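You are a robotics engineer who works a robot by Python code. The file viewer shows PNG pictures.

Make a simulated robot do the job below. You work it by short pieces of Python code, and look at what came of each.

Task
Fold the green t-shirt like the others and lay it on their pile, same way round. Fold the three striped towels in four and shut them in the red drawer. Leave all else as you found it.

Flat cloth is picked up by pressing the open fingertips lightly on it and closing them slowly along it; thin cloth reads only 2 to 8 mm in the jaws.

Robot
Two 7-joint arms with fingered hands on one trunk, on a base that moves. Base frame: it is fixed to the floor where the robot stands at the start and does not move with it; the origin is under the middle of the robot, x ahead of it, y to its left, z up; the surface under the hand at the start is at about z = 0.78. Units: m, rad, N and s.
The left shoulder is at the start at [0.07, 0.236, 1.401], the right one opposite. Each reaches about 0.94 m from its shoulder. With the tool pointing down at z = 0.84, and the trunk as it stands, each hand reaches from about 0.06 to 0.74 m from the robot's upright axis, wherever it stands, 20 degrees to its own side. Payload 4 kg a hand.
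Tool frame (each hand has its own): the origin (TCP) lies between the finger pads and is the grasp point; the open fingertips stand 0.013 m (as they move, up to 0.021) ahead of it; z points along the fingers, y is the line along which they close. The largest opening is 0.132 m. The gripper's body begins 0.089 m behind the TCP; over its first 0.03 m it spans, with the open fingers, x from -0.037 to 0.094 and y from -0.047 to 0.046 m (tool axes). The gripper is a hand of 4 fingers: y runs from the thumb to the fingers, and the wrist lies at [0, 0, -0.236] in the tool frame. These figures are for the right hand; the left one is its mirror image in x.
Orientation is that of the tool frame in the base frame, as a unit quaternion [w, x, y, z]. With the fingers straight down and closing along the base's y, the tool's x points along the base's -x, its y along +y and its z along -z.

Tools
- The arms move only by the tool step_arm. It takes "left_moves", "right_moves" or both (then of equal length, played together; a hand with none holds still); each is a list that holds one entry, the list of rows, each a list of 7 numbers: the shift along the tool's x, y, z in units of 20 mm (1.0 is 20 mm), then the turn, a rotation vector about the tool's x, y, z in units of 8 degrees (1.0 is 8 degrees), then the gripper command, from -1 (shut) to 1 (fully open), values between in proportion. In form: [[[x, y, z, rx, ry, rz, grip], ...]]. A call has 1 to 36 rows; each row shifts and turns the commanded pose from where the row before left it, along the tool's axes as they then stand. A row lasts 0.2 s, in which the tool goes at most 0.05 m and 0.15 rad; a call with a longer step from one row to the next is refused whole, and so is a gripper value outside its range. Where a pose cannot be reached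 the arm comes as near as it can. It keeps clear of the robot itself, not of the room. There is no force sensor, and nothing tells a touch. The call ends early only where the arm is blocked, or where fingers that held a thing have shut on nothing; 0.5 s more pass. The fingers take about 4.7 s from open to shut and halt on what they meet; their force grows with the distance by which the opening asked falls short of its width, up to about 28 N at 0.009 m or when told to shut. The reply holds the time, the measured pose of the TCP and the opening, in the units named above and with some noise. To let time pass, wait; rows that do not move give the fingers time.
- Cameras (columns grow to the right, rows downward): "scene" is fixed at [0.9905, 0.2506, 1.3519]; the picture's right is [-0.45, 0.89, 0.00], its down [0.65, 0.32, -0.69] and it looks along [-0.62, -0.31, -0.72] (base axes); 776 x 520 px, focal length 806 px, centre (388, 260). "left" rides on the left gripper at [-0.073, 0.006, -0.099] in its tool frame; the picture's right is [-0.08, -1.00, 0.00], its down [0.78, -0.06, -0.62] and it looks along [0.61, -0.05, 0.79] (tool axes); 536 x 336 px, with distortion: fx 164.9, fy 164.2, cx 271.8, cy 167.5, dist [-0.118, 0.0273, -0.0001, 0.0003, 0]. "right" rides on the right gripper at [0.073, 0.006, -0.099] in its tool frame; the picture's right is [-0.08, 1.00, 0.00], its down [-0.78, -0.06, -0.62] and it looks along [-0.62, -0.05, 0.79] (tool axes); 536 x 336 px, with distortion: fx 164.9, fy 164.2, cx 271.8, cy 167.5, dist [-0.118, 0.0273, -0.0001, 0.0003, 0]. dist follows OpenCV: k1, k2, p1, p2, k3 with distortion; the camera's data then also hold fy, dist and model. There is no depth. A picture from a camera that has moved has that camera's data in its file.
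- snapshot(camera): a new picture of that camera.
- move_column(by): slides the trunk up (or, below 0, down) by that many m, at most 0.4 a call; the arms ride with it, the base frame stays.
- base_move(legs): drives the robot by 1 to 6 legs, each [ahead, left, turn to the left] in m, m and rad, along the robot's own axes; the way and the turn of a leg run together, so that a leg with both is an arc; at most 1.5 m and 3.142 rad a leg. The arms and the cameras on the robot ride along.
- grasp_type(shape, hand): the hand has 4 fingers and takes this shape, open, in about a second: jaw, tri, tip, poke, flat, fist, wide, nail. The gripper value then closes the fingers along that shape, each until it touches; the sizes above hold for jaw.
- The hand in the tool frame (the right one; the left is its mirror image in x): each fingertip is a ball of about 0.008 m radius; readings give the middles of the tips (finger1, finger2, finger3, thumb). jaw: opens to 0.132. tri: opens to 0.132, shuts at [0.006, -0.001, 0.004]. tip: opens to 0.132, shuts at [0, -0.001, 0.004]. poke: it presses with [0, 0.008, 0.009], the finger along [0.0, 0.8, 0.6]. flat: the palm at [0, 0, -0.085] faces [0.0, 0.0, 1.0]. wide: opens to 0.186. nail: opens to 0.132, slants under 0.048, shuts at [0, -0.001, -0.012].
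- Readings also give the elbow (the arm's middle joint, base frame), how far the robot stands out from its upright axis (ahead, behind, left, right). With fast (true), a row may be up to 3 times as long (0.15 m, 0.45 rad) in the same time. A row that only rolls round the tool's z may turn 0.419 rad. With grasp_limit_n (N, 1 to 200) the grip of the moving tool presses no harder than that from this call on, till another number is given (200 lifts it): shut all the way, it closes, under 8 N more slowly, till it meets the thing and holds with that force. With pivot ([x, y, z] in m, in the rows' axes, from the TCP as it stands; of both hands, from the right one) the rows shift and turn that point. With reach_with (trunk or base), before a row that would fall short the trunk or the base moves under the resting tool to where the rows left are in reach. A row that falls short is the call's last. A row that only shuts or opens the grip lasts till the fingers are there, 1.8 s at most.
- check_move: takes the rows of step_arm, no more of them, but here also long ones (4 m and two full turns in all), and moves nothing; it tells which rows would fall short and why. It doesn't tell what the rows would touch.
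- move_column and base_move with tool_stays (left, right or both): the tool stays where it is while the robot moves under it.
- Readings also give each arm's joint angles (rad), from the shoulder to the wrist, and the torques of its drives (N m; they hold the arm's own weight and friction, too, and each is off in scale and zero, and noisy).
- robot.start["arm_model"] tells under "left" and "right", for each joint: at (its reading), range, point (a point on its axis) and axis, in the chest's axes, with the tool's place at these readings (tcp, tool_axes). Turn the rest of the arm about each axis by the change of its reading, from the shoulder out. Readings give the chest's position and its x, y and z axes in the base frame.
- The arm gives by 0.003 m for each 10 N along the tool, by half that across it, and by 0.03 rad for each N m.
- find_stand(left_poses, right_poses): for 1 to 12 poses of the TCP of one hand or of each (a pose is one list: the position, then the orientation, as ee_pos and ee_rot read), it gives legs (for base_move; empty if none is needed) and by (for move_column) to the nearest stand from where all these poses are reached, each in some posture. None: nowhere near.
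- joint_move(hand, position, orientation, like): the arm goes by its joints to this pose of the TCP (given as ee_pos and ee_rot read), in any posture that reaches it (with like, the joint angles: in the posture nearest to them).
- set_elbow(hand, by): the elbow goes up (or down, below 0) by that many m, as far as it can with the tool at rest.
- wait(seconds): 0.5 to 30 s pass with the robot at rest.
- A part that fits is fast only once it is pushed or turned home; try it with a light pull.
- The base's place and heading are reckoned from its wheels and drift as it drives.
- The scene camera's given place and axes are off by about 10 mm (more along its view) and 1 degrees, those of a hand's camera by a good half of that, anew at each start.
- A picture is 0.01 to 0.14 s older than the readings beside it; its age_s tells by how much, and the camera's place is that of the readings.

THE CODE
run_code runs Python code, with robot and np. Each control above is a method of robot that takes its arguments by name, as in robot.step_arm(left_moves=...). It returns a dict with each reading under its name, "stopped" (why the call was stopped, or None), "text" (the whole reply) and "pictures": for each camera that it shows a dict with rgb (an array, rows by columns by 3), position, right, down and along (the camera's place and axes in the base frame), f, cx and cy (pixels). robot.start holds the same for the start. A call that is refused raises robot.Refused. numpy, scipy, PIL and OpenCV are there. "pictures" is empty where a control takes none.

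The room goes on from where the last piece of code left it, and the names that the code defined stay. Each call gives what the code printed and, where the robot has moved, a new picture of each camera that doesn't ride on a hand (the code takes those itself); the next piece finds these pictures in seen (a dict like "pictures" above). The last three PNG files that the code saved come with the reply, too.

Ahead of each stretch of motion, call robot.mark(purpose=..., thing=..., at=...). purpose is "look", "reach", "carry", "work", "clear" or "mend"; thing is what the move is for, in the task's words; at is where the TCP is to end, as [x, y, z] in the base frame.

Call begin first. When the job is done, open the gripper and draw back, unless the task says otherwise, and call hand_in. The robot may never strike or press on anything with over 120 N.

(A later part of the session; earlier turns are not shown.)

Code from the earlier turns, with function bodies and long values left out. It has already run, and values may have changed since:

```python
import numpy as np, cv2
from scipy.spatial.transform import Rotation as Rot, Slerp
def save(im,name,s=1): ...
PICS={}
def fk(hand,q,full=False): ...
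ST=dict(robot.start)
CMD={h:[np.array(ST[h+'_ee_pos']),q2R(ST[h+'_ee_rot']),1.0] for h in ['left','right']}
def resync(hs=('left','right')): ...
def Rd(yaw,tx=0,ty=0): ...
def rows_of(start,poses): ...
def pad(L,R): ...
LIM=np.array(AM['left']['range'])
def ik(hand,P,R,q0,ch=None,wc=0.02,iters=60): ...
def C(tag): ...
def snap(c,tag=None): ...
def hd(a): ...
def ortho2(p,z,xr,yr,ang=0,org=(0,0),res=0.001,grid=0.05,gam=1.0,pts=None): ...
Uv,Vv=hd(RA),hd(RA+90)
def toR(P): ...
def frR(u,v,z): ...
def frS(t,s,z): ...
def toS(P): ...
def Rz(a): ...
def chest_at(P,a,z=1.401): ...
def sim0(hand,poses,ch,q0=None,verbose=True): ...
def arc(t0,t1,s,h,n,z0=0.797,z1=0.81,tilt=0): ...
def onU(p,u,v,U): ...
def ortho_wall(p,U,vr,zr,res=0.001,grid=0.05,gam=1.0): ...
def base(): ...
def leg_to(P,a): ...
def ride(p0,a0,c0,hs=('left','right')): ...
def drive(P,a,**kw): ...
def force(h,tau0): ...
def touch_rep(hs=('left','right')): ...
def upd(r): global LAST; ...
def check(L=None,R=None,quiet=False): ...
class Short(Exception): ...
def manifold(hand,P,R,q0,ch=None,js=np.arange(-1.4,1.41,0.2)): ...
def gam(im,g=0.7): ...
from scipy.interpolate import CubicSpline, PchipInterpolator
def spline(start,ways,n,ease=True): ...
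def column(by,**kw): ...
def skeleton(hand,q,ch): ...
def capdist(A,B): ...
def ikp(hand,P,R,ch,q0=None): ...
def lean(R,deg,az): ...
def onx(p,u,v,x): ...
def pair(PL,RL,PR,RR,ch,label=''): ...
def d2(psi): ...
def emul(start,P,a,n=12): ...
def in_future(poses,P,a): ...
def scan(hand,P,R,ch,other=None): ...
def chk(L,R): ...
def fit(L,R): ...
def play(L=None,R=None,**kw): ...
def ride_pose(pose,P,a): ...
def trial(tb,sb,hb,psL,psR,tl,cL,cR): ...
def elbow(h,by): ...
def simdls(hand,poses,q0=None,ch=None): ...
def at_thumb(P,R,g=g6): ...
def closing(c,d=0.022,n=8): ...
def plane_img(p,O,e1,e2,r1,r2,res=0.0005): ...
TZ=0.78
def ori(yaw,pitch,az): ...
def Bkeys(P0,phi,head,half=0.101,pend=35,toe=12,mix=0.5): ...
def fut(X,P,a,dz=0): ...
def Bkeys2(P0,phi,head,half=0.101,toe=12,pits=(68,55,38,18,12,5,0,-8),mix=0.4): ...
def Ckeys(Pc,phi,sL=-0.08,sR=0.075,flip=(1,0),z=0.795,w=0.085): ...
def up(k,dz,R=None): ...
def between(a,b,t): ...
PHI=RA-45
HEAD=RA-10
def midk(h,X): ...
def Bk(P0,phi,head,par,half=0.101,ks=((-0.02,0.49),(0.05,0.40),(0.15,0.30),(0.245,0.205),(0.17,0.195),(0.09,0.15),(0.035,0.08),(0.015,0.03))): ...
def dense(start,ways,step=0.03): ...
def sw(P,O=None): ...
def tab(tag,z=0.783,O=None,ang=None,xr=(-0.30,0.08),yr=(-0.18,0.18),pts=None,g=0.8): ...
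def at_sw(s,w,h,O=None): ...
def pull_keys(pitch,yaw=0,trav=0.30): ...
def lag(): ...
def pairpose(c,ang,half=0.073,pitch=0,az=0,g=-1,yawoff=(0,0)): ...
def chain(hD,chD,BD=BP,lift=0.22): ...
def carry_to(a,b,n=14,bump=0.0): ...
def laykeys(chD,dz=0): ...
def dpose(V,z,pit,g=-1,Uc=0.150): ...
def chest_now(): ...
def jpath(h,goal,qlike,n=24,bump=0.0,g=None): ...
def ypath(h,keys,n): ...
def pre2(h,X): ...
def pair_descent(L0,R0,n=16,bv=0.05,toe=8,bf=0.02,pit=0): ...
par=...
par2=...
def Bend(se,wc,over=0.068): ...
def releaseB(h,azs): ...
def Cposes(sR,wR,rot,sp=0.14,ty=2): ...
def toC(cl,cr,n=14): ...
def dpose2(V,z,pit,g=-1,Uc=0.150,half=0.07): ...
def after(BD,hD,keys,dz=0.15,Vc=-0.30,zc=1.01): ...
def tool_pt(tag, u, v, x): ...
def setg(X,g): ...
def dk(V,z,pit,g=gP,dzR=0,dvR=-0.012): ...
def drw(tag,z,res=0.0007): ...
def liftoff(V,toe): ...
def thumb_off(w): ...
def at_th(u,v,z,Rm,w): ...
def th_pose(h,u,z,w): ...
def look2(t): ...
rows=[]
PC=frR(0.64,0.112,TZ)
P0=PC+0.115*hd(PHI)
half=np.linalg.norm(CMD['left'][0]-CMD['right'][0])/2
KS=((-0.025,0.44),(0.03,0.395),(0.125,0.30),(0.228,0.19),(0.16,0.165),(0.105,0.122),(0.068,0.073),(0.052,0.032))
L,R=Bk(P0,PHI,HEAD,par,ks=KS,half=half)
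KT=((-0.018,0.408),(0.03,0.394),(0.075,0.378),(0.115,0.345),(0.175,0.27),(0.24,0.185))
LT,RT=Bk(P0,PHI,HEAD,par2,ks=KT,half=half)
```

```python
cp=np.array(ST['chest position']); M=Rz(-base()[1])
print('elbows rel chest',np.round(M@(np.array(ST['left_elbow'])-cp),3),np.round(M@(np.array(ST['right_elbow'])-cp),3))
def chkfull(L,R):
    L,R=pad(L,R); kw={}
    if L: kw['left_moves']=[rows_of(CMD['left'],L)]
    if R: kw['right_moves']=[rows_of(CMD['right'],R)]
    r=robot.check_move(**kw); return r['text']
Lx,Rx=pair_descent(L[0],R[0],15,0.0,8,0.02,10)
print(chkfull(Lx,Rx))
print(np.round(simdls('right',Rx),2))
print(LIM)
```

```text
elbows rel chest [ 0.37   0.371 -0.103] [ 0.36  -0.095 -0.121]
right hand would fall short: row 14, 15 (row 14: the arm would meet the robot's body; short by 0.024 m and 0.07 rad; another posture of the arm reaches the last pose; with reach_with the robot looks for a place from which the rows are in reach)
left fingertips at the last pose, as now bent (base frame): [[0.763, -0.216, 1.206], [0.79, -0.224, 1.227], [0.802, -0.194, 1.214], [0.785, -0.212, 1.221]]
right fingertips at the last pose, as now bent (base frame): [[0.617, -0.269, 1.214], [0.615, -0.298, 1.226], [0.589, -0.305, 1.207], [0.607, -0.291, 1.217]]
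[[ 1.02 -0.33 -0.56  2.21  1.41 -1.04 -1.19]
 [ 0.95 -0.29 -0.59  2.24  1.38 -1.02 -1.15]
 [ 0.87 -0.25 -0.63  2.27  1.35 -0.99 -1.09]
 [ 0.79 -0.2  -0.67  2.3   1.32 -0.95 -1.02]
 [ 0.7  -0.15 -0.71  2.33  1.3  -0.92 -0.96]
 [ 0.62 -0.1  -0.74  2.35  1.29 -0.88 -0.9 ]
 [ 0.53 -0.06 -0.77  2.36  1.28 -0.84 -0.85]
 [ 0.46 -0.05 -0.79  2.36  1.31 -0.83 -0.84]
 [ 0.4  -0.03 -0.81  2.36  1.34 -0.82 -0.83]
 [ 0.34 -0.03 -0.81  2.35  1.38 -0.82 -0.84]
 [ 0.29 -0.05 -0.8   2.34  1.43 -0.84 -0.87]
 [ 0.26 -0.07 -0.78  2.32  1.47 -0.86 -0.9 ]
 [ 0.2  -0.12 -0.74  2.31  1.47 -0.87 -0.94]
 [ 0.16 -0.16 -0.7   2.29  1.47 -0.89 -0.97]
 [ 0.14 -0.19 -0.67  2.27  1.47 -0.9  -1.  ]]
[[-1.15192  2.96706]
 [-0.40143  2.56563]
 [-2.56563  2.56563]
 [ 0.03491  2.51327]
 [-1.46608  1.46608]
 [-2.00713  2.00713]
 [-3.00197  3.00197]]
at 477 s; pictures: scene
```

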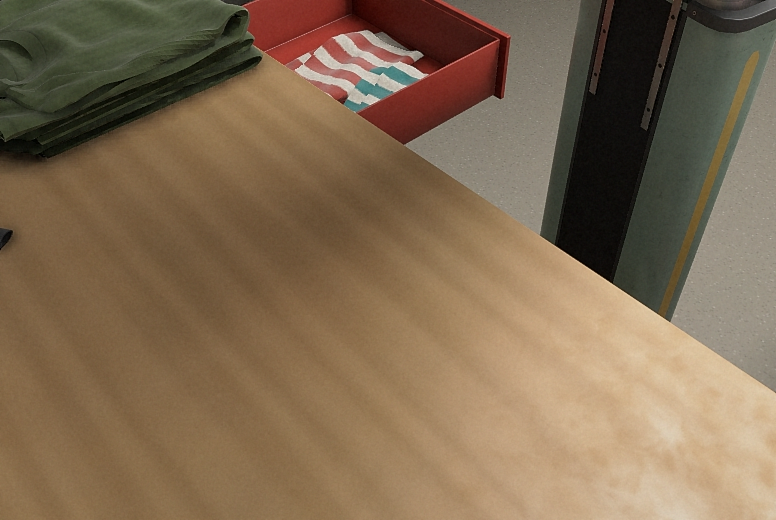

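```python
def nullrange(hand,q,n=60,step=0.05):
    res=[]
    P,Rt=fk(hand,q)
    for sg in (1,-1):
        qq=np.array(q,float); prev=None; out=[]
        for i in range(n):
            p,R_,pts,axs=fk(hand,qq,True); J=np.r_[np.cross(axs,p-pts).T,0.3*axs.T]
            nv=np.linalg.svd(J)[2][-1]
            if prev is None: nv=nv*sg*np.sign(nv[1])
            elif nv@prev<0: nv=-nv
            prev=nv; qq=qq+step*nv
            for it in range(3):
                p,R_,pts,axs=fk(hand,qq,True); J=np.r_[np.cross(axs,p-pts).T,0.3*axs.T]
                e=np.r_[P-p,0.3*Rot.from_matrix(Rt@R_.T).as_rotvec()]; qq=qq+np.linalg.pinv(J)@e
            if (qq<LIM[:,0]-0.02).any() or (qq>LIM[:,1]+0.02).any(): break
            out.append((qq.copy(),pts[3]))
        res.append(out)
    return res
q=np.array(ST['right_joint angles'])
print(np.round(fk('right',q,True)[2],3))
for out in nullrange('right',q):
    print('--')
    for qq,e in out[::4]: print(np.round(qq,2),np.round(e,3))
qe=simdls('right',Rx)[-1]
print('end')
for out in nullrange('right',qe):
    print('--')
    for qq,e in out[::4]: print(np.round(qq,2),np.round(e,3))
```

```text
[[ 0.065 -0.163  0.   ]
 [ 0.065 -0.236  0.   ]
 [ 0.151 -0.198 -0.044]
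 [ 0.36  -0.094 -0.12 ]
 [ 0.305 -0.03   0.149]
 [ 0.343 -0.091  0.179]
 [ 0.395 -0.086  0.196]]
--
--
[ 1.08 -0.4  -0.5   2.19  1.45 -1.04 -1.3 ] [ 0.355 -0.086 -0.123]
end
--
--
[ 0.12 -0.22 -0.65  2.27  1.43 -0.89 -1.  ] [ 0.131 -0.143 -0.329]
[ 0.05 -0.32 -0.58  2.28  1.31 -0.86 -1.04] [ 0.107 -0.109 -0.322]
at 477 s; pictures: none, as the robot has not moved
```

```python
ch=(np.array(ST['chest position']),Rz(base()[1]))
rng=np.random.default_rng(0)
def sols(h,pose,N=40):
    out=[]
    for i in range(N):
        q0=LIM[:,0]+(LIM[:,1]-LIM[:,0])*rng.random(7)
        q,e1,e2=ik(h,pose[0],pose[1],q0,ch,wc=0.0,iters=80)
        if e1<0.002 and e2<0.01: out.append((q,fk(h,q,True)[2][3]))
    return sorted(out,key=lambda t:t[1][1])
for nm,k in (('R0',R[0]),('RT2',RT[2]),('RT5',RT[5]),('R7',R[7])):
    s=sols('right',k); print(nm,len(s))
    for q,e in s[::max(1,len(s)//8)]: print('  ',np.round(q,2),np.round(e,2))
```

```text
R0 7
   [ 1.69  0.42 -2.43  2.27  1.43 -1.7   1.04] [ 0.39 -0.36  0.02]
   [ 0.43  0.27 -0.49  2.27 -1.46 -1.71  2.15] [ 0.23 -0.31 -0.3 ]
   [ 0.43  0.27 -0.49  2.27 -1.46 -1.71  2.15] [ 0.23 -0.31 -0.3 ]
   [ 0.43  0.27 -0.49  2.27 -1.46 -1.71  2.15] [ 0.23 -0.31 -0.3 ]
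   [ 2.08  0.   -2.34  2.27 -1.46 -0.9  -2.1 ] [ 0.38 -0.21  0.15]
   [ 2.08 -0.   -2.35  2.27 -1.45 -0.9  -2.1 ] [ 0.38 -0.21  0.15]
   [ 0.01 -0.39 -0.54  2.29  1.24 -0.84 -1.06] [ 0.1  -0.09 -0.31]
RT2 23
   [ 0.82  0.6  -1.41  2.37 -0.08 -1.73  1.69] [ 0.29 -0.41 -0.2 ]
   [ 0.69  0.58 -1.26  2.36 -0.28 -1.73  1.75] [ 0.27 -0.4  -0.23]
   [ 0.53  0.5  -1.04  2.36 -0.57 -1.74  1.84] [ 0.24 -0.38 -0.27]
   [ 1.66  0.17 -2.52  2.32  1.46 -1.84  1.29] [ 0.41 -0.28  0.01]
   [ 0.17  0.07 -0.51  2.32 -1.46 -1.84  2.05] [ 0.15 -0.24 -0.34]
   [ 0.17  0.07 -0.51  2.32 -1.46 -1.84  2.05] [ 0.15 -0.24 -0.34]
   [ 0.17  0.07 -0.51  2.32 -1.46 -1.84  2.05] [ 0.15 -0.24 -0.34]
   [ 2.13 -0.34 -2.36  2.33 -1.3  -0.72 -1.83] [ 0.35 -0.1   0.15]
   [-0.17 -0.39 -0.77  2.32  1.44 -0.75 -1.1 ] [ 0.03 -0.08 -0.31]
   [-0.18 -0.39 -0.77  2.32  1.43 -0.75 -1.1 ] [ 0.03 -0.08 -0.31]
   [-0.19 -0.4  -0.76  2.32  1.42 -0.74 -1.1 ] [ 0.03 -0.08 -0.31]
   [-0.19 -0.4  -0.76  2.32  1.42 -0.74 -1.1 ] [ 0.03 -0.08 -0.31]
RT5 14
   [ 0.27  0.32 -1.3   2.05  0.2  -1.63  1.33] [ 0.16 -0.32 -0.32]
   [ 0.34  0.32 -1.42  2.04  0.49 -1.63  1.15] [ 0.18 -0.31 -0.32]
   [ 0.19  0.29 -1.15  2.05 -0.19 -1.63  1.56] [ 0.14 -0.31 -0.33]
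   [ 0.43  0.29 -1.57  2.02  0.85 -1.66  0.94] [ 0.21 -0.31 -0.31]
   [ 0.17  0.28 -1.12  2.05 -0.27 -1.63  1.61] [ 0.14 -0.31 -0.33]
   [ 0.62  0.21 -1.82  1.95  1.41 -1.74  0.64] [ 0.26 -0.28 -0.29]
   [ 0.64  0.19 -1.85  1.95  1.46 -1.76  0.62] [ 0.27 -0.27 -0.28]
   [ 0.65  0.19 -1.85  1.95  1.47 -1.76  0.62] [ 0.27 -0.27 -0.28]
   [ 1.18  0.02 -1.91  1.95 -1.46 -0.86 -2.53] [ 0.38 -0.21 -0.14]
   [ 1.2   0.01 -1.92  1.95 -1.45 -0.85 -2.52] [ 0.39 -0.21 -0.14]
   [-0.03 -0.03 -0.67  1.95 -1.47 -1.76  2.28] [ 0.08 -0.21 -0.35]
   [ 1.69 -0.34 -2.37  2.01 -0.92 -0.57 -2.24] [ 0.39 -0.1   0.02]
   [ 1.73 -0.39 -2.4   2.01 -0.87 -0.55 -2.21] [ 0.38 -0.09  0.03]
   [ 1.74 -0.4  -2.41  2.02 -0.85 -0.54 -2.2 ] [ 0.38 -0.08  0.03]
R7 20
   [ 0.84  0.19 -1.36  0.99 -1.16 -0.6   2.51] [ 0.33 -0.27 -0.23]
   [ 1.07  0.15 -1.87  1.05 -1.01 -0.24  2.82] [ 0.37 -0.26 -0.17]
   [ 0.54  0.11 -0.74  0.99 -1.14 -1.09  2.07] [ 0.27 -0.25 -0.28]
   [ 1.19  0.1  -2.14  1.09 -0.87 -0.08  3.  ] [ 0.38 -0.24 -0.14]
   [ 1.34 -0.03 -2.51  1.16 -0.63  0.11 -3.  ] [ 0.4  -0.21 -0.1 ]
   [ 1.34 -0.04 -2.52  1.16 -0.62  0.11 -2.99] [ 0.4 -0.2 -0.1]
   [ 1.36 -0.05 -2.55  1.16 -0.59  0.13 -2.96] [ 0.4 -0.2 -0.1]
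   [ 1.36 -0.06 -2.57  1.17 -0.58  0.13 -2.95] [ 0.4 -0.2 -0.1]
   [ 0.22 -0.17 -0.39  1.18  0.52 -1.43  0.25] [ 0.17 -0.17 -0.33]
   [ 0.3  -0.4  -0.12  1.02  1.09 -1.18 -0.46] [ 0.19 -0.1  -0.29]
at 477 s; pictures: none, as the robot has not moved
```

```python
def descent2(L0,R0,n=15,bv=0.03,bf=0.02,toeL=8,pitL=10,toeR=0,pitR=0,rollR=0,skew=1.0):
    Lx,Rx=carry_to(L0,R0,n=n); c0=(CMD['left'][0]+CMD['right'][0])/2; c1=(L0[0]+R0[0])/2
    for i in range(n):
        t=(i+1)/n; t=0.5*t+0.5*(0.5-0.5*np.cos(np.pi*t)); z=c0[2]+(c1[2]-c0[2])*t; s=np.sin(np.pi*t); s2=np.sin(np.pi*t**skew); e=bf*s*hd(HEAD)+bv*s*Vv
        p=Lx[i][0]+e; p[2]=z; Lx[i]=(p,lean(Rz(-toeL*s)@Lx[i][1],pitL*s,HEAD-10),-1)
        p=Rx[i][0]+e; p[2]=z; Rx[i]=(p,lean(Rz(toeR*s2)@Rx[i][1],pitR*s2,HEAD-10)@Rot.from_rotvec([0,0,np.radians(rollR*s2)]).as_matrix(),-1)
    return Lx,Rx
LTs=spline(L[0],LT,16); RTs=spline(R[0],RT,16)
import itertools
res=[]
for bv,pitR,toeR in itertools.product((-0.08,-0.03,0.03),(10,20,30),(-15,0,15)):
    Lx,Rx=descent2(L[0],R[0],15,bv=bv,pitR=pitR,toeR=toeR)
    Lf,Rf=fit(Lx+LTs,Rx+RTs)
    if len(Lf)>36: Lf,Rf=Lf[:36],Rf[:36]
    c=chk(Lf,Rf); print(bv,pitR,toeR,len(Lf),c)
```

```text
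-0.08 10 -15 31 [('right', 'row 12, 13, 14, 15, 19, 20, 21, 22, 23, 24, 25, 26, 27, 28, 29, 30, 31 (row 12: the arm wo')]
-0.08 10 0 31 [('right', 'row 14, 15, 19, 20, 21, 22, 23, 24, 25, 26, 27, 28, 29, 30, 31 (row 14: the arm would meet')]
-0.08 10 15 31 [('right', "row 4 (row 4: the arm would meet the robot's body; short by 0.037 m and 0.052 rad; another")]
-0.08 20 -15 31 [('right', 'row 15, 19, 20, 21, 22, 23, 24, 25, 26, 27, 28, 29, 30, 31 (row 15: the arm would meet the')]
-0.08 20 0 31 [('right', 'row 15, 19, 20, 21, 22, 23, 24, 25, 26, 27, 28, 29, 30, 31 (row 15: the arm would meet the')]
-0.08 20 15 31 [('right', 'row 12, 19, 20, 21, 22, 23, 24, 25, 26, 27, 28, 29, 30, 31 (row 12: the arm would meet the')]
-0.08 30 -15 33 [('right', "row 17, 22, 23, 24, 25, 26, 29, 30, 31, 32, 33 (row 17: the arm would meet the robot's bod")]
-0.08 30 0 33 [('right', 'row 16, 22, 23, 24, 25, 26, 27, 28, 29, 30, 31, 32, 33 (row 16: the arm would meet the rob')]
-0.08 30 15 34 [('right', 'row 16, 22, 23, 24, 25, 26, 27, 28, 29, 30, 31, 32, 33, 34 (row 16: the arm would meet the')]
-0.03 10 -15 31 [('right', 'row 8, 9, 10, 11, 12, 13, 14, 15, 19, 20, 21, 22, 23, 24, 25, 26, 27, 28, 29, 30, 31 (row ')]
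-0.03 10 0 31 [('right', 'row 14, 15, 19, 20, 21, 22, 23, 24, 25, 26, 27, 28, 29, 30, 31 (row 14: the arm would meet')]
-0.03 10 15 31 [('right', 'row 5, 13, 14, 15, 19, 20, 21, 22, 23, 24, 25, 26, 27, 28, 29, 30, 31 (row 5: the arm woul')]
-0.03 20 -15 31 [('right', 'row 14, 15, 19, 20, 21, 22, 23, 24, 25, 26, 27, 28, 29, 30, 31 (row 14: the arm would meet')]
-0.03 20 0 31 [('right', 'row 15, 19, 20, 21, 22, 23, 24, 25, 26, 27, 28, 29, 30, 31 (row 15: the arm would meet the')]
-0.03 20 15 31 [('right', 'row 12, 15, 19, 20, 21, 22, 23, 24, 25, 26, 27, 28, 29, 30, 31 (row 12: the arm would meet')]
-0.03 30 -15 33 [('right', 'row 17, 21, 22, 23, 24, 25, 26, 27, 28, 29, 30, 31, 32, 33 (row 17: the arm would meet the')]
-0.03 30 0 33 [('right', "row 17, 22, 23, 24, 25, 26, 29, 30, 31, 32, 33 (row 17: the arm would meet the robot's bod")]
-0.03 30 15 34 [('right', "row 17, 25, 26, 27, 30, 31, 32, 33, 34 (row 17: the arm would meet the robot's body; short")]
0.03 10 -15 31 [('right', 'row 2, 3, 4, 5, 6, 7, 8, 9, 10, 11, 12, 13, 14, 15, 19, 20, 21, 22, 23, 24, 25, 26, 27, 28')]
0.03 10 0 31 [('right', 'row 12, 13, 14, 15, 19, 20, 21, 22, 23, 24, 27, 28, 29, 30, 31 (row 12: the arm would meet')]
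0.03 10 15 31 [('right', 'row 14, 15, 19, 20, 21, 22, 23, 24, 25, 26, 27, 28, 29, 30, 31 (row 14: the arm would meet')]
0.03 20 -15 31 [('right', 'row 13, 14, 15, 19, 20, 21, 22, 23, 24, 27, 28, 29, 30, 31 (row 13: the arm would meet the')]
0.03 20 0 31 [('right', 'row 15, 19, 20, 21, 22, 23, 24, 25, 26, 27, 28, 29, 30, 31 (row 15: the arm would meet the')]
0.03 20 15 31 [('right', 'row 13, 15, 19, 20, 21, 22, 23, 24, 25, 26, 27, 28, 29, 30, 31 (row 13: the arm would meet')]
0.03 30 -15 33 [('right', 'row 17, 21, 22, 23, 24, 25, 26, 27, 28, 29, 30, 31, 32, 33 (row 17: the arm would meet the')]
0.03 30 0 33 [('right', 'row 17, 21, 22, 23, 24, 25, 26, 27, 28, 29, 30, 31, 32, 33 (row 17: the arm would meet the')]
0.03 30 15 34 [('right', 'row 17, 22, 23, 24, 25, 26, 27, 28, 29, 30, 31, 32, 33, 34 (row 17: the arm would meet the')]
at 477 s; pictures: scene
```

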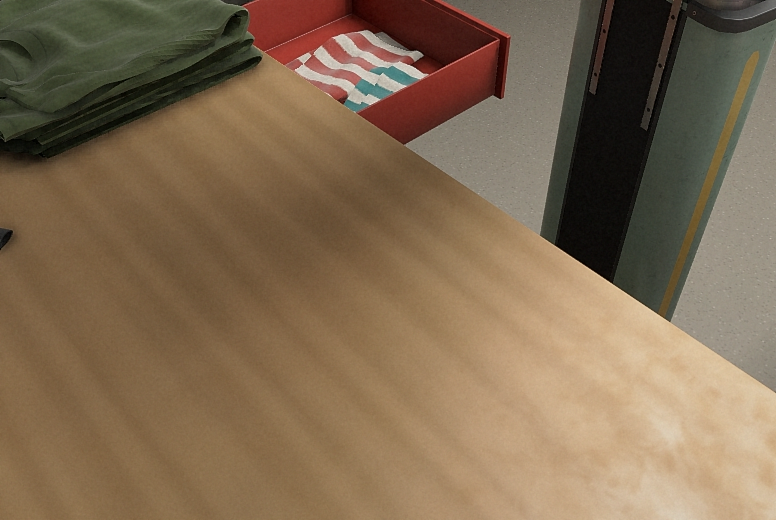

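```python
def desc_ang(Rm):
    z=Rm[:,2]; y=Rm[:,1]
    return np.round([np.degrees(np.arccos(-z[2])),np.degrees(np.arctan2(z[1],z[0]))-HEAD,np.degrees(np.arcsin(Rm[2,0]))],0)
q0=np.array(ST['right_joint angles'])
for qe in ([0.82,0.6,-1.41,2.37,-0.08,-1.73,1.69],[0.53,0.5,-1.04,2.36,-0.57,-1.74,1.84],[1.2,0.6,-1.9,2.3,0.7,-1.7,1.4]):
    q1,e1,e2=ik('right',R[0][0],R[0][1],qe,ch,wc=0); print(np.round(q1,2),e1,e2)
    for t in np.linspace(0,1,9):
        p,Rm=fk('right',q0+(q1-q0)*t); print('  ',round(t,2),toR(ch[1]@p+ch[0]),desc_ang(ch[1]@Rm),np.round((q0+(q1-q0)*t)[4:],2))
print('L0',desc_ang(L[0][1]),desc_ang(CMD['left'][1]))
```

```text
[ 0.93  0.74 -1.33  2.32 -0.11 -1.6   1.64] 2.5783167489232233e-07 1.6525280814759175e-06
   0.0 [ 0.684 -0.023  1.704] [109.   6.   0.] [ 1.48 -1.05 -1.29]
   0.12 [0.681 0.004 1.71 ] [112.  11.   0.] [ 1.28 -1.12 -0.92]
   0.25 [0.685 0.039 1.689] [110.  17.  -1.] [ 1.08 -1.19 -0.56]
   0.38 [0.694 0.07  1.642] [105.  21.  -0.] [ 0.88 -1.25 -0.19]
   0.5 [0.706 0.088 1.572] [97. 23.  1.] [ 0.68 -1.32  0.17]
   0.62 [0.714 0.085 1.485] [87. 21.  4.] [ 0.49 -1.39  0.54]
   0.75 [0.713 0.058 1.391] [77. 16.  6.] [ 0.29 -1.46  0.91]
   0.88 [0.699 0.01  1.3  ] [69.  9.  7.] [ 0.09 -1.53  1.27]
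   1.0 [ 0.67  -0.056  1.22 ] [63. -2.  6.] [-0.11 -1.6   1.64]
[ 0.69  0.64 -0.96  2.31 -0.63 -1.61  1.86] 7.662992306009977e-07 4.334653001894567e-06
   0.0 [ 0.684 -0.023  1.704] [109.   6.   0.] [ 1.48 -1.05 -1.29]
   0.12 [ 0.688 -0.007  1.707] [111.  11.   1.] [ 1.21 -1.12 -0.9 ]
   0.25 [0.696 0.021 1.684] [109.  16.   1.] [ 0.95 -1.19 -0.5 ]
   0.38 [0.708 0.048 1.636] [103.  20.   2.] [ 0.69 -1.26 -0.11]
   0.5 [0.718 0.065 1.564] [95. 22.  4.] [ 0.42 -1.33  0.29]
   0.62 [0.724 0.065 1.477] [85. 20.  7.] [ 0.16 -1.4   0.68]
   0.75 [0.718 0.043 1.384] [75. 15.  8.] [-0.1  -1.47  1.07]
   0.88 [7.000e-01 1.000e-03 1.295e+00] [68.  8.  8.] [-0.37 -1.54  1.47]
   1.0 [ 0.67  -0.056  1.22 ] [63. -2.  6.] [-0.63 -1.61  1.86]
[ 1.33  0.71 -1.9   2.31  0.63 -1.61  1.32] 2.8404748114856315e-07 1.6144837014920294e-06
   0.0 [ 0.684 -0.023  1.704] [109.   6.   0.] [ 1.48 -1.05 -1.29]
   0.12 [0.669 0.032 1.717] [113.  13.  -1.] [ 1.37 -1.12 -0.96]
   0.25 [0.662 0.086 1.696] [112.  21.  -3.] [ 1.27 -1.19 -0.64]
   0.38 [0.666 0.127 1.645] [107.  26.  -4.] [ 1.16 -1.26 -0.31]
   0.5 [0.677 0.145 1.571] [98. 28. -3.] [ 1.06 -1.33  0.02]
   0.62 [0.69  0.135 1.482] [89. 26. -0.] [ 0.95 -1.4   0.34]
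   0.75 [0.698 0.095 1.388] [79. 20.  3.] [ 0.84 -1.47  0.67]
   0.88 [0.693 0.029 1.299] [70. 10.  5.] [ 0.74 -1.54  1.  ]
   1.0 [ 0.67  -0.056  1.22 ] [63. -2.  6.] [ 0.63 -1.61  1.32]
L0 [ 63. -28.   6.] [108. -18.  -0.]
at 477 s; pictures: none, as the robot has not moved
```

```python
ok=[]
for bv,pitR,toeR,skew in itertools.product((-0.08,-0.04,0.0,0.05),(0,8),(20,30),(0.6,1.0)):
    Lx,Rx=descent2(L[0],R[0],17,bv=bv,pitR=pitR,toeR=toeR,skew=skew)
    Lf,Rf=fit(Lx+LTs,Rx+RTs)
    if len(Lf)>36: Lf,Rf=Lf[:36],Rf[:36]
    c=chk(Lf,Rf); print(bv,pitR,toeR,skew,len(Lf),[(a,b[:60]) for a,b in c])
```

```text
-0.08 0 20 0.6 33 [('right', "row 2 (row 2: the arm would meet the robot's body; short by ")]
-0.08 0 20 1.0 33 [('right', "row 4, 5, 6, 7, 9 (row 4: the arm would meet the robot's bod")]
-0.08 0 30 0.6 34 [('right', "row 2 (row 2: the arm would meet the robot's body; short by ")]
-0.08 0 30 1.0 33 [('right', "row 3, 4, 5, 6, 7, 8 (row 3: the arm would meet the robot's ")]
-0.08 8 20 0.6 33 [('right', "row 2 (row 2: the arm would meet the robot's body; short by ")]
-0.08 8 20 1.0 33 [('right', 'row 17, 21, 22, 23, 24, 25, 26, 27, 28, 29, 30, 31, 32, 33 (')]
-0.08 8 30 0.6 34 [('right', "row 2 (row 2: the arm can't take that pose from this posture")]
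-0.08 8 30 1.0 33 [('right', "row 3 (row 3: the arm would meet the robot's body; short by ")]
-0.04 0 20 0.6 33 [('right', 'row 2, 12, 13, 14, 15, 16, 17 (row 2: the arm would meet the')]
-0.04 0 20 1.0 33 [('right', "row 5, 6, 7, 9 (row 5: the arm would meet the robot's body; ")]
-0.04 0 30 0.6 34 [('right', "row 2 (row 2: the arm would meet the robot's body; short by ")]
-0.04 0 30 1.0 33 [('right', "row 3, 4, 5, 6, 7, 8 (row 3: the arm would meet the robot's ")]
-0.04 8 20 0.6 33 [('right', "row 2 (row 2: the arm would meet the robot's body; short by ")]
-0.04 8 20 1.0 33 [('right', "row 4 (row 4: the arm would meet the robot's body; short by ")]
-0.04 8 30 0.6 34 [('right', "row 2 (row 2: the arm would meet the robot's body; short by ")]
-0.04 8 30 1.0 33 [('right', "row 3 (row 3: the arm would meet the robot's body; short by ")]
0.0 0 20 0.6 33 [('right', 'row 2, 11, 12, 13, 14, 15, 16, 20 (row 2: the arm would meet')]
0.0 0 20 1.0 33 [('right', "row 4, 7, 9 (row 4: the arm would meet the robot's body; sho")]
0.0 0 30 0.6 34 []
0.0 0 30 1.0 33 [('right', "row 4, 5 (row 4: the arm would meet the robot's body; short ")]
0.0 8 20 0.6 33 [('right', "row 2 (row 2: the arm would meet the robot's body; short by ")]
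0.0 8 20 1.0 33 [('right', "row 5 (row 5: the arm would meet the robot's body; short by ")]
0.0 8 30 0.6 34 [('right', "row 2 (row 2: the arm would meet the robot's body; short by ")]
0.0 8 30 1.0 33 [('right', "row 3 (row 3: the arm would meet the robot's body; short by ")]
0.05 0 20 0.6 33 [('right', "row 2 (row 2: the arm would meet the robot's body; short by ")]
0.05 0 20 1.0 33 [('right', 'row 1, 2, 3, 4, 5, 6, 7, 8, 9, 10, 11, 12, 13, 14, 15, 17, 2')]
0.05 0 30 0.6 34 []
0.05 0 30 1.0 33 [('right', "row 4 (row 4: the arm would meet the robot's body; short by ")]
0.05 8 20 0.6 33 [('right', "row 2 (row 2: the arm would meet the robot's body; short by ")]
0.05 8 20 1.0 33 [('right', 'row 17, 21, 22, 23, 24, 25, 26, 27, 28, 29, 30, 31, 32, 33 (')]
0.05 8 30 0.6 34 [('right', "row 2 (row 2: the arm would meet the robot's body; short by ")]
0.05 8 30 1.0 33 [('right', "row 4 (row 4: the arm would meet the robot's body; short by ")]
at 477 s; pictures: scene
```

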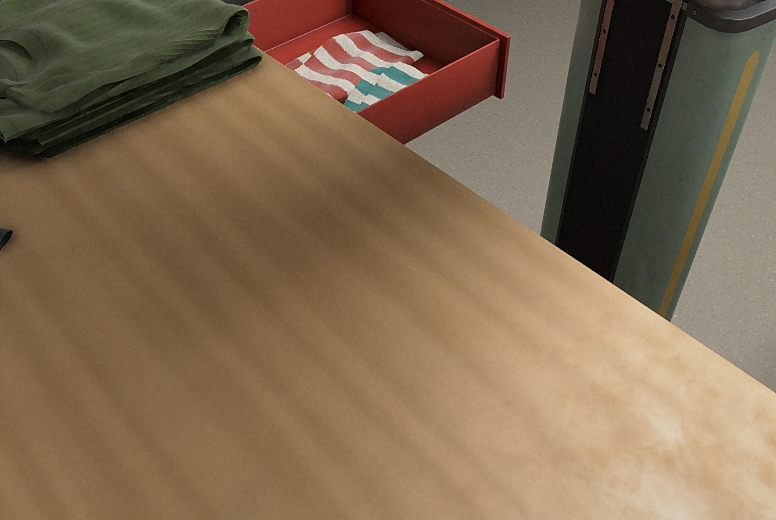

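```python
def swivel_map(h,pose,N=50):
    s=sols(h,pose,N); segs=[]
    seenq=[]
    for q,e in s:
        if any(np.abs(np.array(sq)-q).max(1).min()<0.12 for sq in seenq): continue
        a,b=nullrange(h,q,n=150); allq=[x for x in a[::-1]]+[(q,e)]+b
        seenq.append([x[0] for x in allq]); segs.append((allq[0],allq[-1]))
    return segs
p0,R0_,_=CMD['right']
for toe,pit in ((0,0),(10,0),(20,0),(30,0),(0,10),(10,10),(20,10),(0,20),(15,-10)):
    pose=(p0,lean(Rz(toe)@R0_,pit,HEAD+6+toe),-1)
    print('toe',toe,'pit',pit)
    for a,b in swivel_map('right',pose,25): print('    ',np.round(a[1],2),np.round(a[0][[1,4,5,6]],2),'<->',np.round(b[1],2),np.round(b[0][[1,4,5,6]],2))
```

```text
toe 0 pit 0
     [ 0.37 -0.38  0.09] [ 0.51  1.46 -1.56  0.09] <-> [ 0.41 -0.28 -0.05] [ 0.15 -1.48 -1.56  1.91]
     [ 0.25 -0.36  0.27] [ 0.46 -1.39 -1.03 -3.01] <-> [ 0.14 -0.29  0.34] [ 0.23 -1.03 -0.88 -2.81]
     [ 0.36 -0.1  -0.12] [-0.35  1.46 -1.06 -1.24] <-> [ 0.35 -0.09 -0.13] [-0.4   1.41 -1.04 -1.27]
toe 10 pit 0
     [ 0.31 -0.46  0.12] [ 2.37 -0.88 -1.08  2.33] <-> [ 0.17 -0.4   0.29] [ 2.57 -0.55 -0.96  2.84]
     [ 0.14 -0.38  0.31] [ 0.47 -0.47 -0.94  2.93] <-> [ 0.34 -0.09 -0.15] [-0.42  0.93 -1.25 -0.94]
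toe 20 pit 0
     [ 0.14 -0.42  0.29] [ 0.6   0.1  -0.82  2.47] <-> [ 0.36 -0.1  -0.12] [-0.41 -1.38 -1.23  0.99]
     [ 0.27 -0.5   0.1 ] [ 2.2  -0.42 -0.85  2.03] <-> [ 0.13 -0.41  0.3 ] [ 2.58  0.14 -0.82  2.5 ]
toe 30 pit 0
     [ 0.25 -0.52  0.09] [ 2.11 -0.19 -0.58  1.93] <-> [ 0.14 -0.42  0.29] [ 2.56  0.51 -0.62  2.31]
     [ 0.16 -0.46  0.25] [ 0.76  0.34 -0.6   2.21] <-> [ 0.39 -0.19 -0.12] [-0.14 -1.46 -0.91  1.32]
toe 0 pit 10
     [ 0.34 -0.39  0.14] [ 0.54 -1.47 -1.47  2.89] <-> [ 0.31 -0.38  0.2 ] [ 0.5   1.45 -1.46  0.7 ]
     [ 0.34 -0.39  0.15] [ 2.59 -1.4  -1.46  2.84] <-> [ 0.31 -0.4   0.19] [ 2.58  1.18 -1.45  0.91]
     [ 0.21 -0.27  0.32] [ 0.18 -1.48 -1.16 -2.47] <-> [ 0.15 -0.2   0.34] [-0.05 -1.26 -1.05 -2.3 ]
     [ 0.4  -0.34 -0.02] [ 0.38  1.48 -1.16 -0.24] <-> [ 0.31 -0.09 -0.2 ] [-0.41  0.74 -0.86 -0.8 ]
toe 10 pit 10
     [ 0.15 -0.33  0.33] [ 0.33 -0.17 -1.21  2.86] <-> [ 0.3  -0.09 -0.21] [-0.41  0.15 -1.01 -0.33]
     [ 0.19 -0.4   0.28] [ 2.58  0.08 -1.22  2.34] <-> [ 0.3  -0.47  0.1 ] [ 2.32  0.45 -1.17  1.32]
toe 20 pit 10
     [ 0.19 -0.41  0.28] [ 2.58  0.69 -1.    1.99] <-> [ 0.28 -0.5   0.09] [ 2.21  0.31 -0.91  1.53]
     [ 0.32 -0.11 -0.2 ] [-0.39 -0.68 -0.99  0.39] <-> [ 0.2  -0.43  0.26] [ 0.65  0.64 -0.98  1.92]
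toe 0 pit 20
     [ 0.39 -0.37 -0.01] [ 0.47  1.47 -0.94  0.  ] <-> [ 0.28 -0.09 -0.23] [-0.4   0.35 -0.63 -0.55]
     [ 0.3  -0.38  0.21] [ 0.5  -1.16 -1.62  3.02] <-> [ 0.21 -0.32  0.31] [ 0.3   0.4  -1.57  2.18]
toe 15 pit -10
     [ 0.38 -0.39  0.03] [ 0.5  -1.48 -0.94  2.27] <-> [ 0.13 -0.42  0.29] [ 0.62 -0.44 -0.62  2.77]
     [ 0.12 -0.41  0.3 ] [ 2.58 -0.37 -0.62  2.8 ] <-> [ 0.31 -0.46  0.12] [ 2.37 -1.11 -0.79  2.42]
     [ 0.41 -0.23 -0.07] [ 0.04  1.47 -1.69 -0.86] <-> [ 0.35 -0.09 -0.14] [-0.42 -0.08 -1.57 -0.09]
at 477 s; pictures: none, as the robot has not moved
```

```python
l0,r0=tuple(CMD['left']),tuple(CMD['right'])
print(toR(l0[0]),toR(r0[0]),ST['right_joint angles'])
Lx,Rx=descent2(L[0],R[0],17,bv=0.0,pitR=0,toeR=0)
i=5
mL=Lx[i]; mR=(Rx[i][0],lean(Rz(12)@r0[1],3,HEAD+18),-1)
print(toR(mL[0]),toR(mR[0]),desc_ang(mL[1]),desc_ang(mR[1]))
for a,b in swivel_map('right',mR,25): print('    ',np.round(a[1],2),np.round(a[0][[1,4,5,6]],2),'<->',np.round(b[1],2),np.round(b[0][[1,4,5,6]],2))
L1=spline(l0,[mL],7); R1=[]
for k,(p,Rm,g) in enumerate(spline(r0,[mR],7)):
    s=np.sin(np.pi*((k+1)/7)**0.6)
    R1.append((p,lean(Rm,5*s,HEAD+12),-1))
print(chk(L1,R1)); Q=simdls('right',R1); print(np.round(Q,2)); print(np.round(fk('right',Q[-1],True)[2][3],3))
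```

```text
[0.744 0.162 1.7  ] [ 0.69  -0.025  1.7  ] [1.093, -0.375, -0.522, 2.185, 1.478, -1.049, -1.29]
[0.782 0.136 1.549] [ 0.699 -0.04   1.549] [102. -29.   6.] [111.  18.   0.]
     [ 0.33 -0.43  0.11] [ 0.66  1.47 -1.03  0.75] <-> [ 0.2  -0.1  -0.29] [-0.41 -0.34 -0.84 -0.05]
     [ 0.33 -0.43  0.11] [ 2.48  1.47 -1.03  0.75] <-> [ 0.33 -0.44  0.1 ] [ 2.45  1.42 -1.02  0.74]
     [ 0.29 -0.31  0.25] [ 0.29 -1.46 -1.56 -2.39] <-> [ 0.24 -0.25  0.3 ] [ 0.09 -0.87 -1.51 -2.61]
[]
[[ 0.94 -0.21 -0.58  2.24  1.12 -1.02 -0.85]
 [ 0.84 -0.13 -0.58  2.28  0.9  -1.   -0.61]
 [ 0.73 -0.05 -0.55  2.32  0.69 -0.97 -0.39]
 [ 0.64  0.04 -0.52  2.35  0.5  -0.93 -0.17]
 [ 0.57  0.12 -0.48  2.37  0.36 -0.89  0.  ]
 [ 0.51  0.18 -0.46  2.37  0.26 -0.85  0.13]
 [ 0.48  0.22 -0.44  2.38  0.2  -0.83  0.21]]
[ 0.251 -0.299 -0.288]
at 477 s; pictures: scene
```

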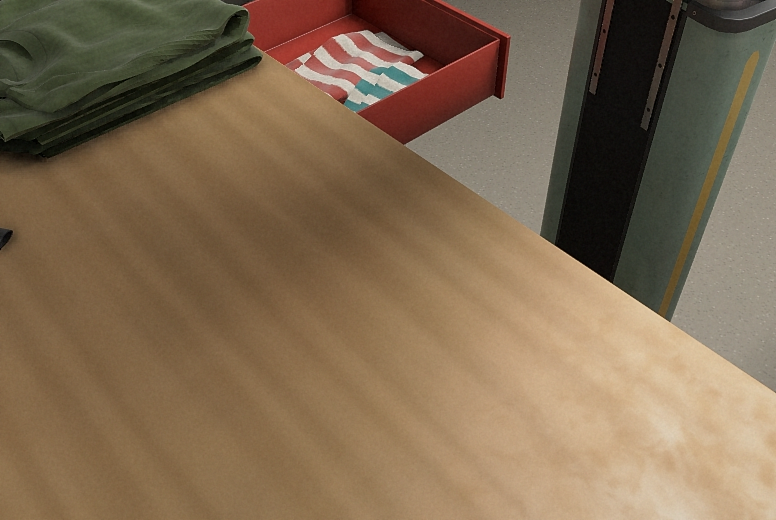

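```python
def descent3(toe=18,pmid=95,tz=0.55,az2=14,n=18):
    Lx,Rx=descent2(L[0],R[0],n,bv=0.0,pitR=0,toeR=0)
    zs=np.array([k[0][2] for k in Rx]); ts=(1.70-zs)/(1.70-1.22)
    # right tool: pitch / azimuth / roll as smooth functions of the share of the descent
    T=[0,0.08,0.31,0.6,0.85,1]; pit=PchipInterpolator(T,[108,113,111,pmid,73,63]); az=PchipInterpolator(T,[6,11,toe,toe+2,az2,-2])
    out=[]
    def RR(p,a): return Rd(HEAD+a,-p)
    dR=Rot.from_matrix(RR(63,-2).T@R[0][1]).as_rotvec(); d0=Rot.from_matrix(RR(108,6).T@r0[1]).as_rotvec()
    for k,t in zip(Rx,np.clip(ts,0,1)):
        out.append((k[0],RR(float(pit(t)),float(az(t)))@Rot.from_rotvec(dR*t**2+d0*(1-t)).as_matrix(),-1))
    out[-1]=R[0]
    return Lx,out
print(desc_ang(Rd(HEAD+6,-108)),desc_ang(r0[1]),np.degrees(Rot.from_matrix(Rd(HEAD+6,-108).T@r0[1]).as_rotvec()),np.degrees(Rot.from_matrix(Rd(HEAD-2,-63).T@R[0][1]).as_rotvec()))
for toe,pmid,az2 in itertools.product((16,22,28),(92,100),(8,16,22)):
    Lx,Rx=descent3(toe,pmid,az2=az2)
    Lf,Rf=fit(Lx+LTs,Rx+RTs); n=len(Lf)
    Q=simdls('right',Rf); dq=np.abs(np.diff(Q,axis=0)).max()
    c=chk(Lf[:36],Rf[:36]); print(toe,pmid,az2,n,'maxdq',round(dq,2),np.round(Q[n-17],2),[(a,b[:60]) for a,b in c])
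```

```text
[108.   6.   0.] [108.   6.   0.] [-0.04952368 -0.11092177  0.13566844] [-1.63885551e-15 -1.92950537e-15  7.00000000e+00]
16 92 8 34 maxdq 0.47 [ 0.14 -0.19 -0.67  2.27  1.47 -0.9  -1.  ] [('right', 'row 17, 18, 22, 23, 24, 25, 26, 27, 28, 29, 30, 31, 32, 33, ')]
16 92 16 34 maxdq 1.2 [ 1.67  0.45 -2.4   2.28  1.38 -1.69  1.06] [('right', "row 16 (row 16: the arm can't take that pose from this postu")]
16 92 22 35 maxdq 0.76 [ 1.31  0.72 -1.87  2.31  0.6  -1.61  1.34] []
16 100 8 35 maxdq 0.48 [ 0.09 -0.26 -0.62  2.28  1.38 -0.88 -1.02] [('right', 'row 18, 19, 23, 24, 25, 26, 27, 28, 29, 30, 31, 32, 33, 34, ')]
16 100 16 34 maxdq 1.1 [ 1.62  0.51 -2.32  2.28  1.25 -1.67  1.09] [('right', "row 17 (row 17: the arm can't take that pose from this postu")]
16 100 22 35 maxdq 0.61 [ 1.16  0.75 -1.66  2.32  0.31 -1.6   1.46] []
22 92 8 34 maxdq 0.79 [ 0.14 -0.19 -0.67  2.27  1.47 -0.9  -1.  ] [('right', 'row 17, 18, 22, 23, 24, 25, 26, 27, 28, 29, 30, 31, 32, 33, ')]
22 92 16 34 maxdq 1.15 [ 1.65  0.47 -2.38  2.28  1.35 -1.69  1.07] [('right', "row 16 (row 16: the arm can't take that pose from this postu")]
22 92 22 35 maxdq 0.86 [ 1.35  0.7  -1.92  2.31  0.66 -1.61  1.31] []
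22 100 8 35 maxdq 0.69 [ 0.06 -0.3  -0.6   2.28  1.34 -0.86 -1.03] [('right', 'row 17, 23, 24, 25, 26, 27, 28, 29, 30, 31, 32, 33, 34, 35 (')]
22 100 16 34 maxdq 1.15 [ 1.63  0.49 -2.35  2.28  1.3  -1.68  1.08] [('right', "row 16 (row 16: the arm can't take that pose from this postu")]
22 100 22 35 maxdq 0.78 [ 1.22  0.74 -1.75  2.32  0.43 -1.6   1.41] []
28 92 8 35 maxdq 1.1 [ 0.14 -0.19 -0.67  2.27  1.47 -0.9  -1.  ] [('right', 'row 18, 19, 23, 24, 25, 26, 27, 28, 29, 30, 31, 32, 33, 34, ')]
28 92 16 34 maxdq 1.02 [ 1.68  0.43 -2.43  2.27  1.42 -1.7   1.05] [('right', "row 16 (row 16: the arm can't take that pose from this postu")]
28 92 22 34 maxdq 1.03 [ 1.39  0.68 -1.99  2.31  0.76 -1.62  1.27] []
28 100 8 37 maxdq 0.48 [ 0.04 -0.33 -0.58  2.28  1.3  -0.85 -1.04] [('right', 'row 19, 21, 25, 26, 27, 28, 29, 30, 31, 32, 33, 34, 35, 36 (')]
28 100 16 35 maxdq 1.09 [ 1.65  0.47 -2.38  2.28  1.35 -1.69  1.07] [('right', "row 17 (row 17: the arm can't take that pose from this postu")]
28 100 22 34 maxdq 0.96 [ 1.27  0.73 -1.82  2.32  0.53 -1.61  1.37] []
at 477 s; pictures: scene
```

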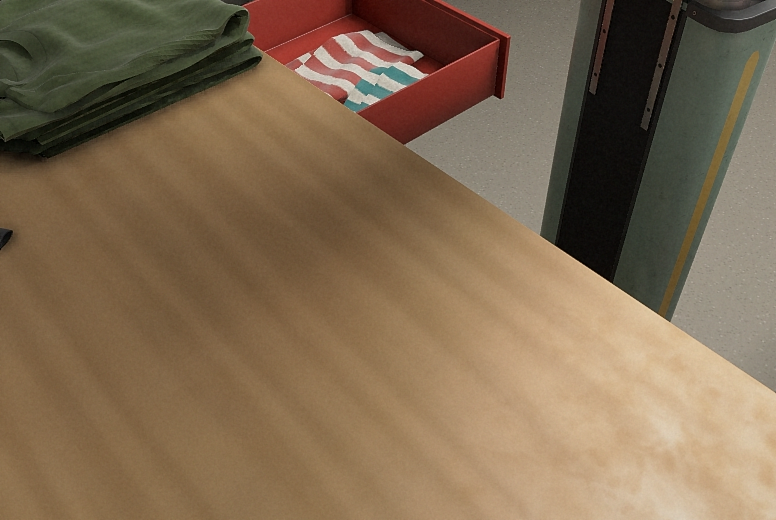

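```python
def descent4(azE,az2,p2,n=20):
    pr={'left':par2['left'],'right':(par2['right'][0],(azE,azE,max(azE,2)+1,max(azE,5)+1,11,15),par2['right'][2])}
    LT_,RT_=Bk(P0,PHI,HEAD,pr,ks=KT,half=half)
    Rend=(R[0][0],ori(PHI+26,63,HEAD+azE),-1)
    Lx,Rx=descent2(L[0],Rend,n,bv=0.0,pitR=0,toeR=0)
    ts=(1.70-np.array([k[0][2] for k in Rx]))/(1.70-1.22)
    T=[0,0.08,0.31,0.6,0.85,1]; pit=PchipInterpolator(T,[108,113,111,97,p2,63]); az=PchipInterpolator(T,[6,11,16,20,az2,azE])
    RR=lambda p,a: Rd(HEAD+a,-p)
    dR=Rot.from_matrix(RR(63,azE).T@Rend[1]).as_rotvec(); d0=Rot.from_matrix(RR(108,6).T@r0[1]).as_rotvec()
    out=[(k[0],RR(float(pit(t)),float(az(t)))@Rot.from_rotvec(dR*t**2+d0*(1-t)).as_matrix(),-1) for k,t in zip(Rx,np.clip(ts,0,1))]
    out[-1]=Rend
    return Lx,out,LT_,RT_
for azE,az2,p2 in itertools.product((2,6,10),(18,22),(72,78)):
    Lx,Rx,LT_,RT_=descent4(azE,az2,p2)
    Lf,Rf=fit(Lx+spline(Lx[-1],LT_,15),Rx+spline(Rx[-1],RT_,15)); n=len(Lf)
    Q=simdls('right',Rf); dq=np.abs(np.diff(Q,axis=0)).max()
    c=chk(Lf[:36],Rf[:36]); print(azE,az2,p2,n,'maxdq',round(dq,2),np.round(Q[n-16],2),np.round(Q[-1],2),[(a,b[:60]) for a,b in c])
```

```text
2 18 72 35 maxdq 0.56 [ 1.11  0.8  -1.62  2.34  0.37 -1.51  1.41] [ 0.36  0.31 -1.47  2.03  0.59 -1.64  1.09] []
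2 18 78 35 maxdq 0.65 [ 0.17 -0.09 -0.69  2.29  1.47 -1.01 -0.87] [-0.38 -0.4  -0.78  1.94  1.47 -0.88 -0.85] [('right', 'row 24, 25, 26, 27, 28, 29, 30, 31, 32, 33, 34, 35 (row 24: ')]
2 22 72 35 maxdq 0.61 [ 0.99  0.8  -1.45  2.34  0.13 -1.5   1.53] [ 0.3   0.32 -1.36  2.05  0.34 -1.63  1.24] []
2 22 78 35 maxdq 1.07 [ 0.17 -0.08 -0.7   2.29  1.47 -1.01 -0.87] [-0.38 -0.4  -0.78  1.94  1.47 -0.88 -0.85] [('right', 'row 24, 25, 26, 27, 28, 29, 30, 31, 32, 33, 34, 35 (row 24: ')]
6 18 72 35 maxdq 0.47 [ 0.93  0.83 -1.45  2.35  0.41 -1.41  1.29] [ 0.37  0.31 -1.47  2.03  0.6  -1.64  1.09] []
6 18 78 35 maxdq 0.61 [ 0.25  0.11 -0.78  2.31  1.47 -1.15 -0.63] [-0.38 -0.4  -0.78  1.94  1.47 -0.88 -0.85] [('right', 'row 24, 25, 26, 27, 28, 29, 30, 31, 32, 33, 34, 35 (row 24: ')]
6 22 72 35 maxdq 0.5 [ 0.87  0.83 -1.33  2.36  0.18 -1.41  1.44] [ 0.31  0.32 -1.37  2.05  0.36 -1.63  1.23] []
6 22 78 35 maxdq 0.86 [ 0.55  0.38 -1.18  2.29  1.47 -1.24 -0.46] [-0.38 -0.4  -0.78  1.94  1.47 -0.88 -0.85] [('right', 'row 24, 25, 26, 27, 28, 29, 30, 31, 32, 33, 34, 35 (row 24: ')]
10 18 72 35 maxdq 0.35 [ 0.52  0.75 -0.99  2.36  0.31 -1.31  1.09] [ 0.39  0.31 -1.51  2.03  0.69 -1.64  1.03] []
10 18 78 35 maxdq 0.59 [ 0.3   0.42 -0.86  2.34  1.01 -1.26  0.1 ] [-0.38 -0.4  -0.78  1.94  1.47 -0.88 -0.85] [('right', 'row 25, 26, 27, 28, 29, 30, 31, 32, 33, 34, 35 (row 25: the ')]
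10 22 72 35 maxdq 0.42 [ 0.55  0.78 -0.98  2.37  0.12 -1.31  1.29] [ 0.33  0.32 -1.41  2.04  0.46 -1.63  1.17] []
10 22 78 35 maxdq 0.55 [ 0.43  0.62 -0.98  2.35  0.75 -1.3   0.57] [ 0.62  0.2  -1.82  1.95  1.42 -1.75  0.64] []
at 477 s; pictures: scene
```

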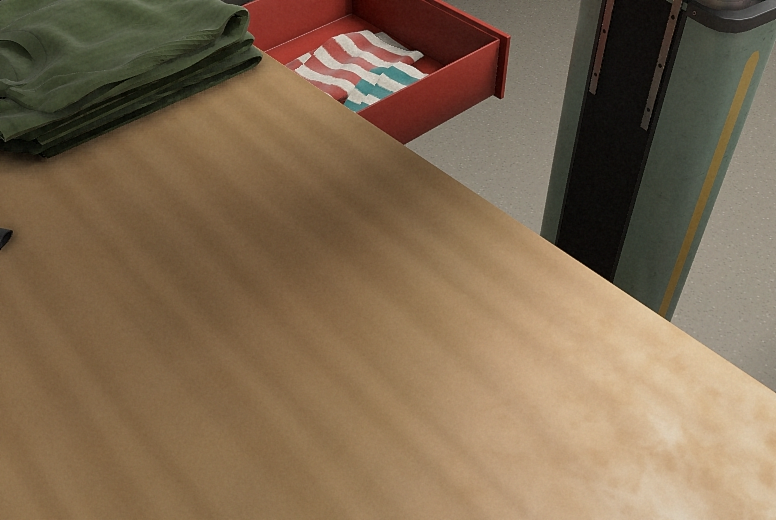

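```python
Lx,Rx,LT,RT=descent4(8,20,71)
Lf,Rf=fit(Lx+spline(Lx[-1],LT,15),Rx+spline(Rx[-1],RT,15)); c=chk(Lf[:36],Rf[:36]); print(len(Lf),c)
print('spacing',np.round([np.linalg.norm(a[0]-b[0]) for a,b in zip(Lx,Rx)],3))
assert not c
robot.mark(purpose='carry',thing='purple striped towel',at=[float(v) for v in Rx[-1][0]])
play(Lx,Rx)
snap('scene','s155'); snap('left','l155'); snap('right','r155')
save(np.hstack([PICS['l155']['rgb'],PICS['r155']['rgb']]),'/tmp/h.png')
print(ST['left_elbow'],ST['right_elbow'])
```

```text
35 []
spacing [0.194 0.194 0.194 0.194 0.194 0.194 0.194 0.194 0.195 0.195 0.195 0.195 0.195 0.195 0.195 0.195 0.195 0.195 0.195 0.195]
left [ 0.7842 -0.2111  1.2198] err mm [ 0.1  0.2 -0.2] rot err deg [-0.  -0.3  0.1] w 0.0 q [ 0.53  0.45 -0.46  1.96 -0.75 -0.87  0.96]
right [ 0.6063 -0.2919  1.2205] err mm [ 0.2 -0.9  0.5] rot err deg [ 0.2 -0.3  0.1] w 0.0 q [ 0.75  0.83 -1.13  2.38 -0.1  -1.36  1.61]
[0.5881, 0.2741, 1.189] [0.1502, -0.4518, 1.272]
at 482 s; pictures: scene, h.png
```

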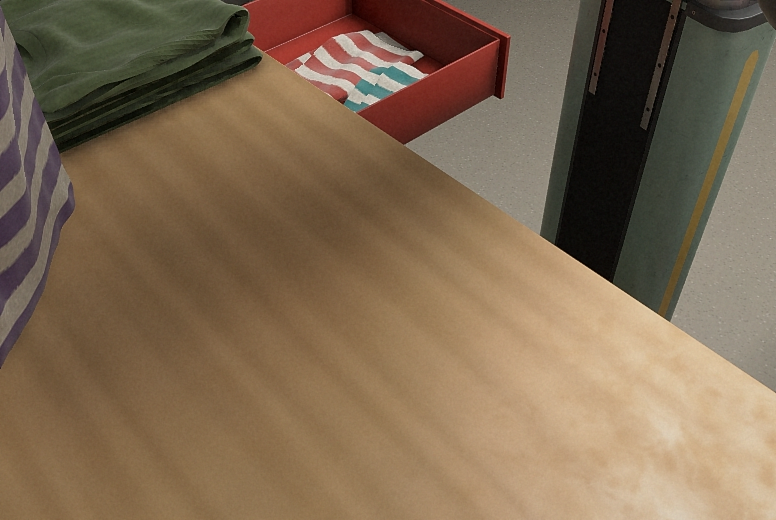

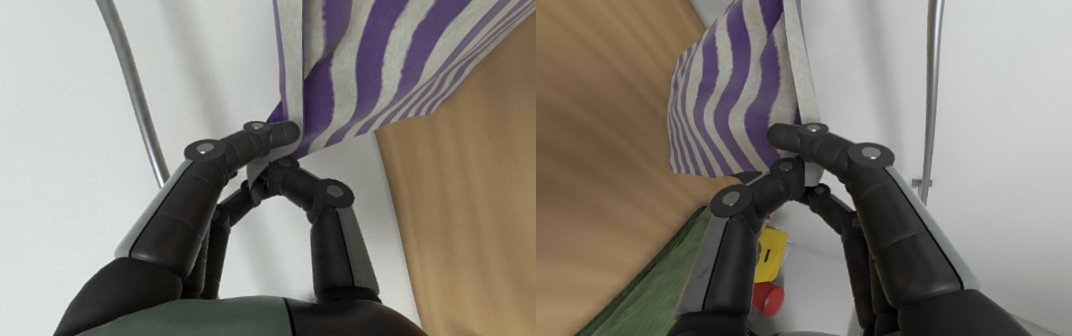

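```python
La=spline(CMD['left'],LT[:4],11); Ra=spline(CMD['right'],RT[:4],11)
Lb=spline(La[-1],LT[4:],8); Rb=spline(Ra[-1],RT[4:],8)
c=chk(La+Lb,Ra+Rb); print(c); assert not c
robot.mark(purpose='work',thing='purple striped towel',at=[float(v) for v in RT[-1][0]])
play(La,Ra)
snap('scene','s156'); snap('left','l156'); snap('right','r156')
save(np.hstack([PICS['l156']['rgb'],PICS['r156']['rgb']]),'/tmp/h.png')
```

```text
[]
left [ 0.7268 -0.0837  1.1247] err mm [-0.1 -0.2 -0.3] rot err deg [ 0.1 -0.  -0.2] w 0.0 q [ 0.31  0.68 -0.35  2.18 -1.1  -0.82  1.31]
right [ 0.5495 -0.1627  1.1251] err mm [0.6 0.5 0.1] rot err deg [ 0.2 -0.1 -0.2] w 0.0 q [ 0.78  0.6  -1.5   2.38  0.01 -1.66  1.73]
at 486 s; pictures: scene, h.png
```

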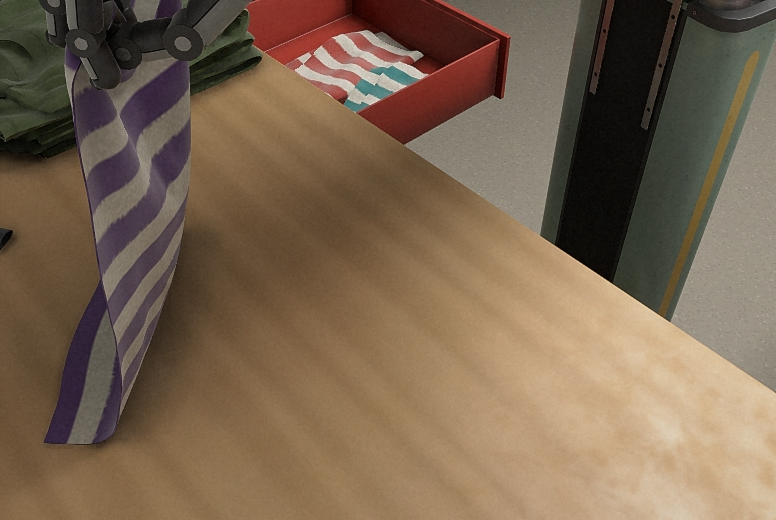

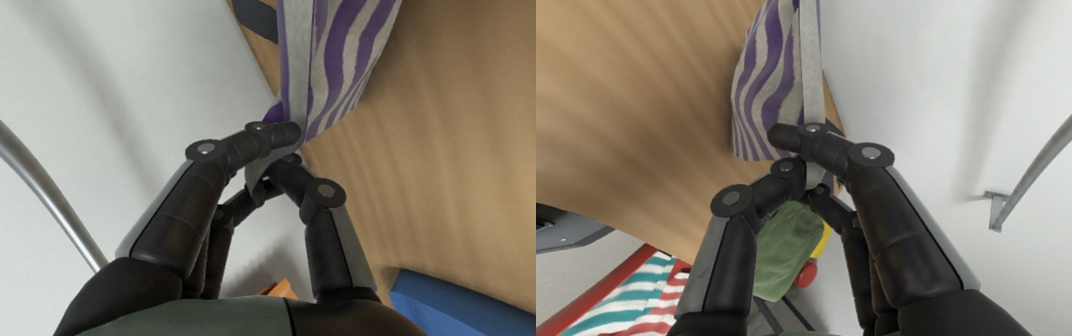

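```python
play(Lb,Rb)
snap('scene','s157'); snap('left','l157'); snap('right','r157')
save(np.hstack([tab('s157',xr=(-0.30,0.08)),tab('l157'),tab('r157')]),'/tmp/a.png',1.4)
save(np.hstack([PICS['l157']['rgb'],PICS['r157']['rgb']]),'/tmp/h.png')
```

```text
left [0.6766 0.0309 0.9647] err mm [ 0.8  0.4 -0.3] rot err deg [-0.   0.3 -0.1] w 0.0 q [ 0.16  0.79 -0.44  2.04 -1.22 -0.78  1.3 ]
right [ 0.4978 -0.0486  0.9643] err mm [-0.   0.6 -0.7] rot err deg [ 0.1 -0.   0.1] w 0.0 q [ 0.27  0.32 -1.3   2.06  0.17 -1.63  1.35]
at 489 s; pictures: scene, a.png, h.png
```

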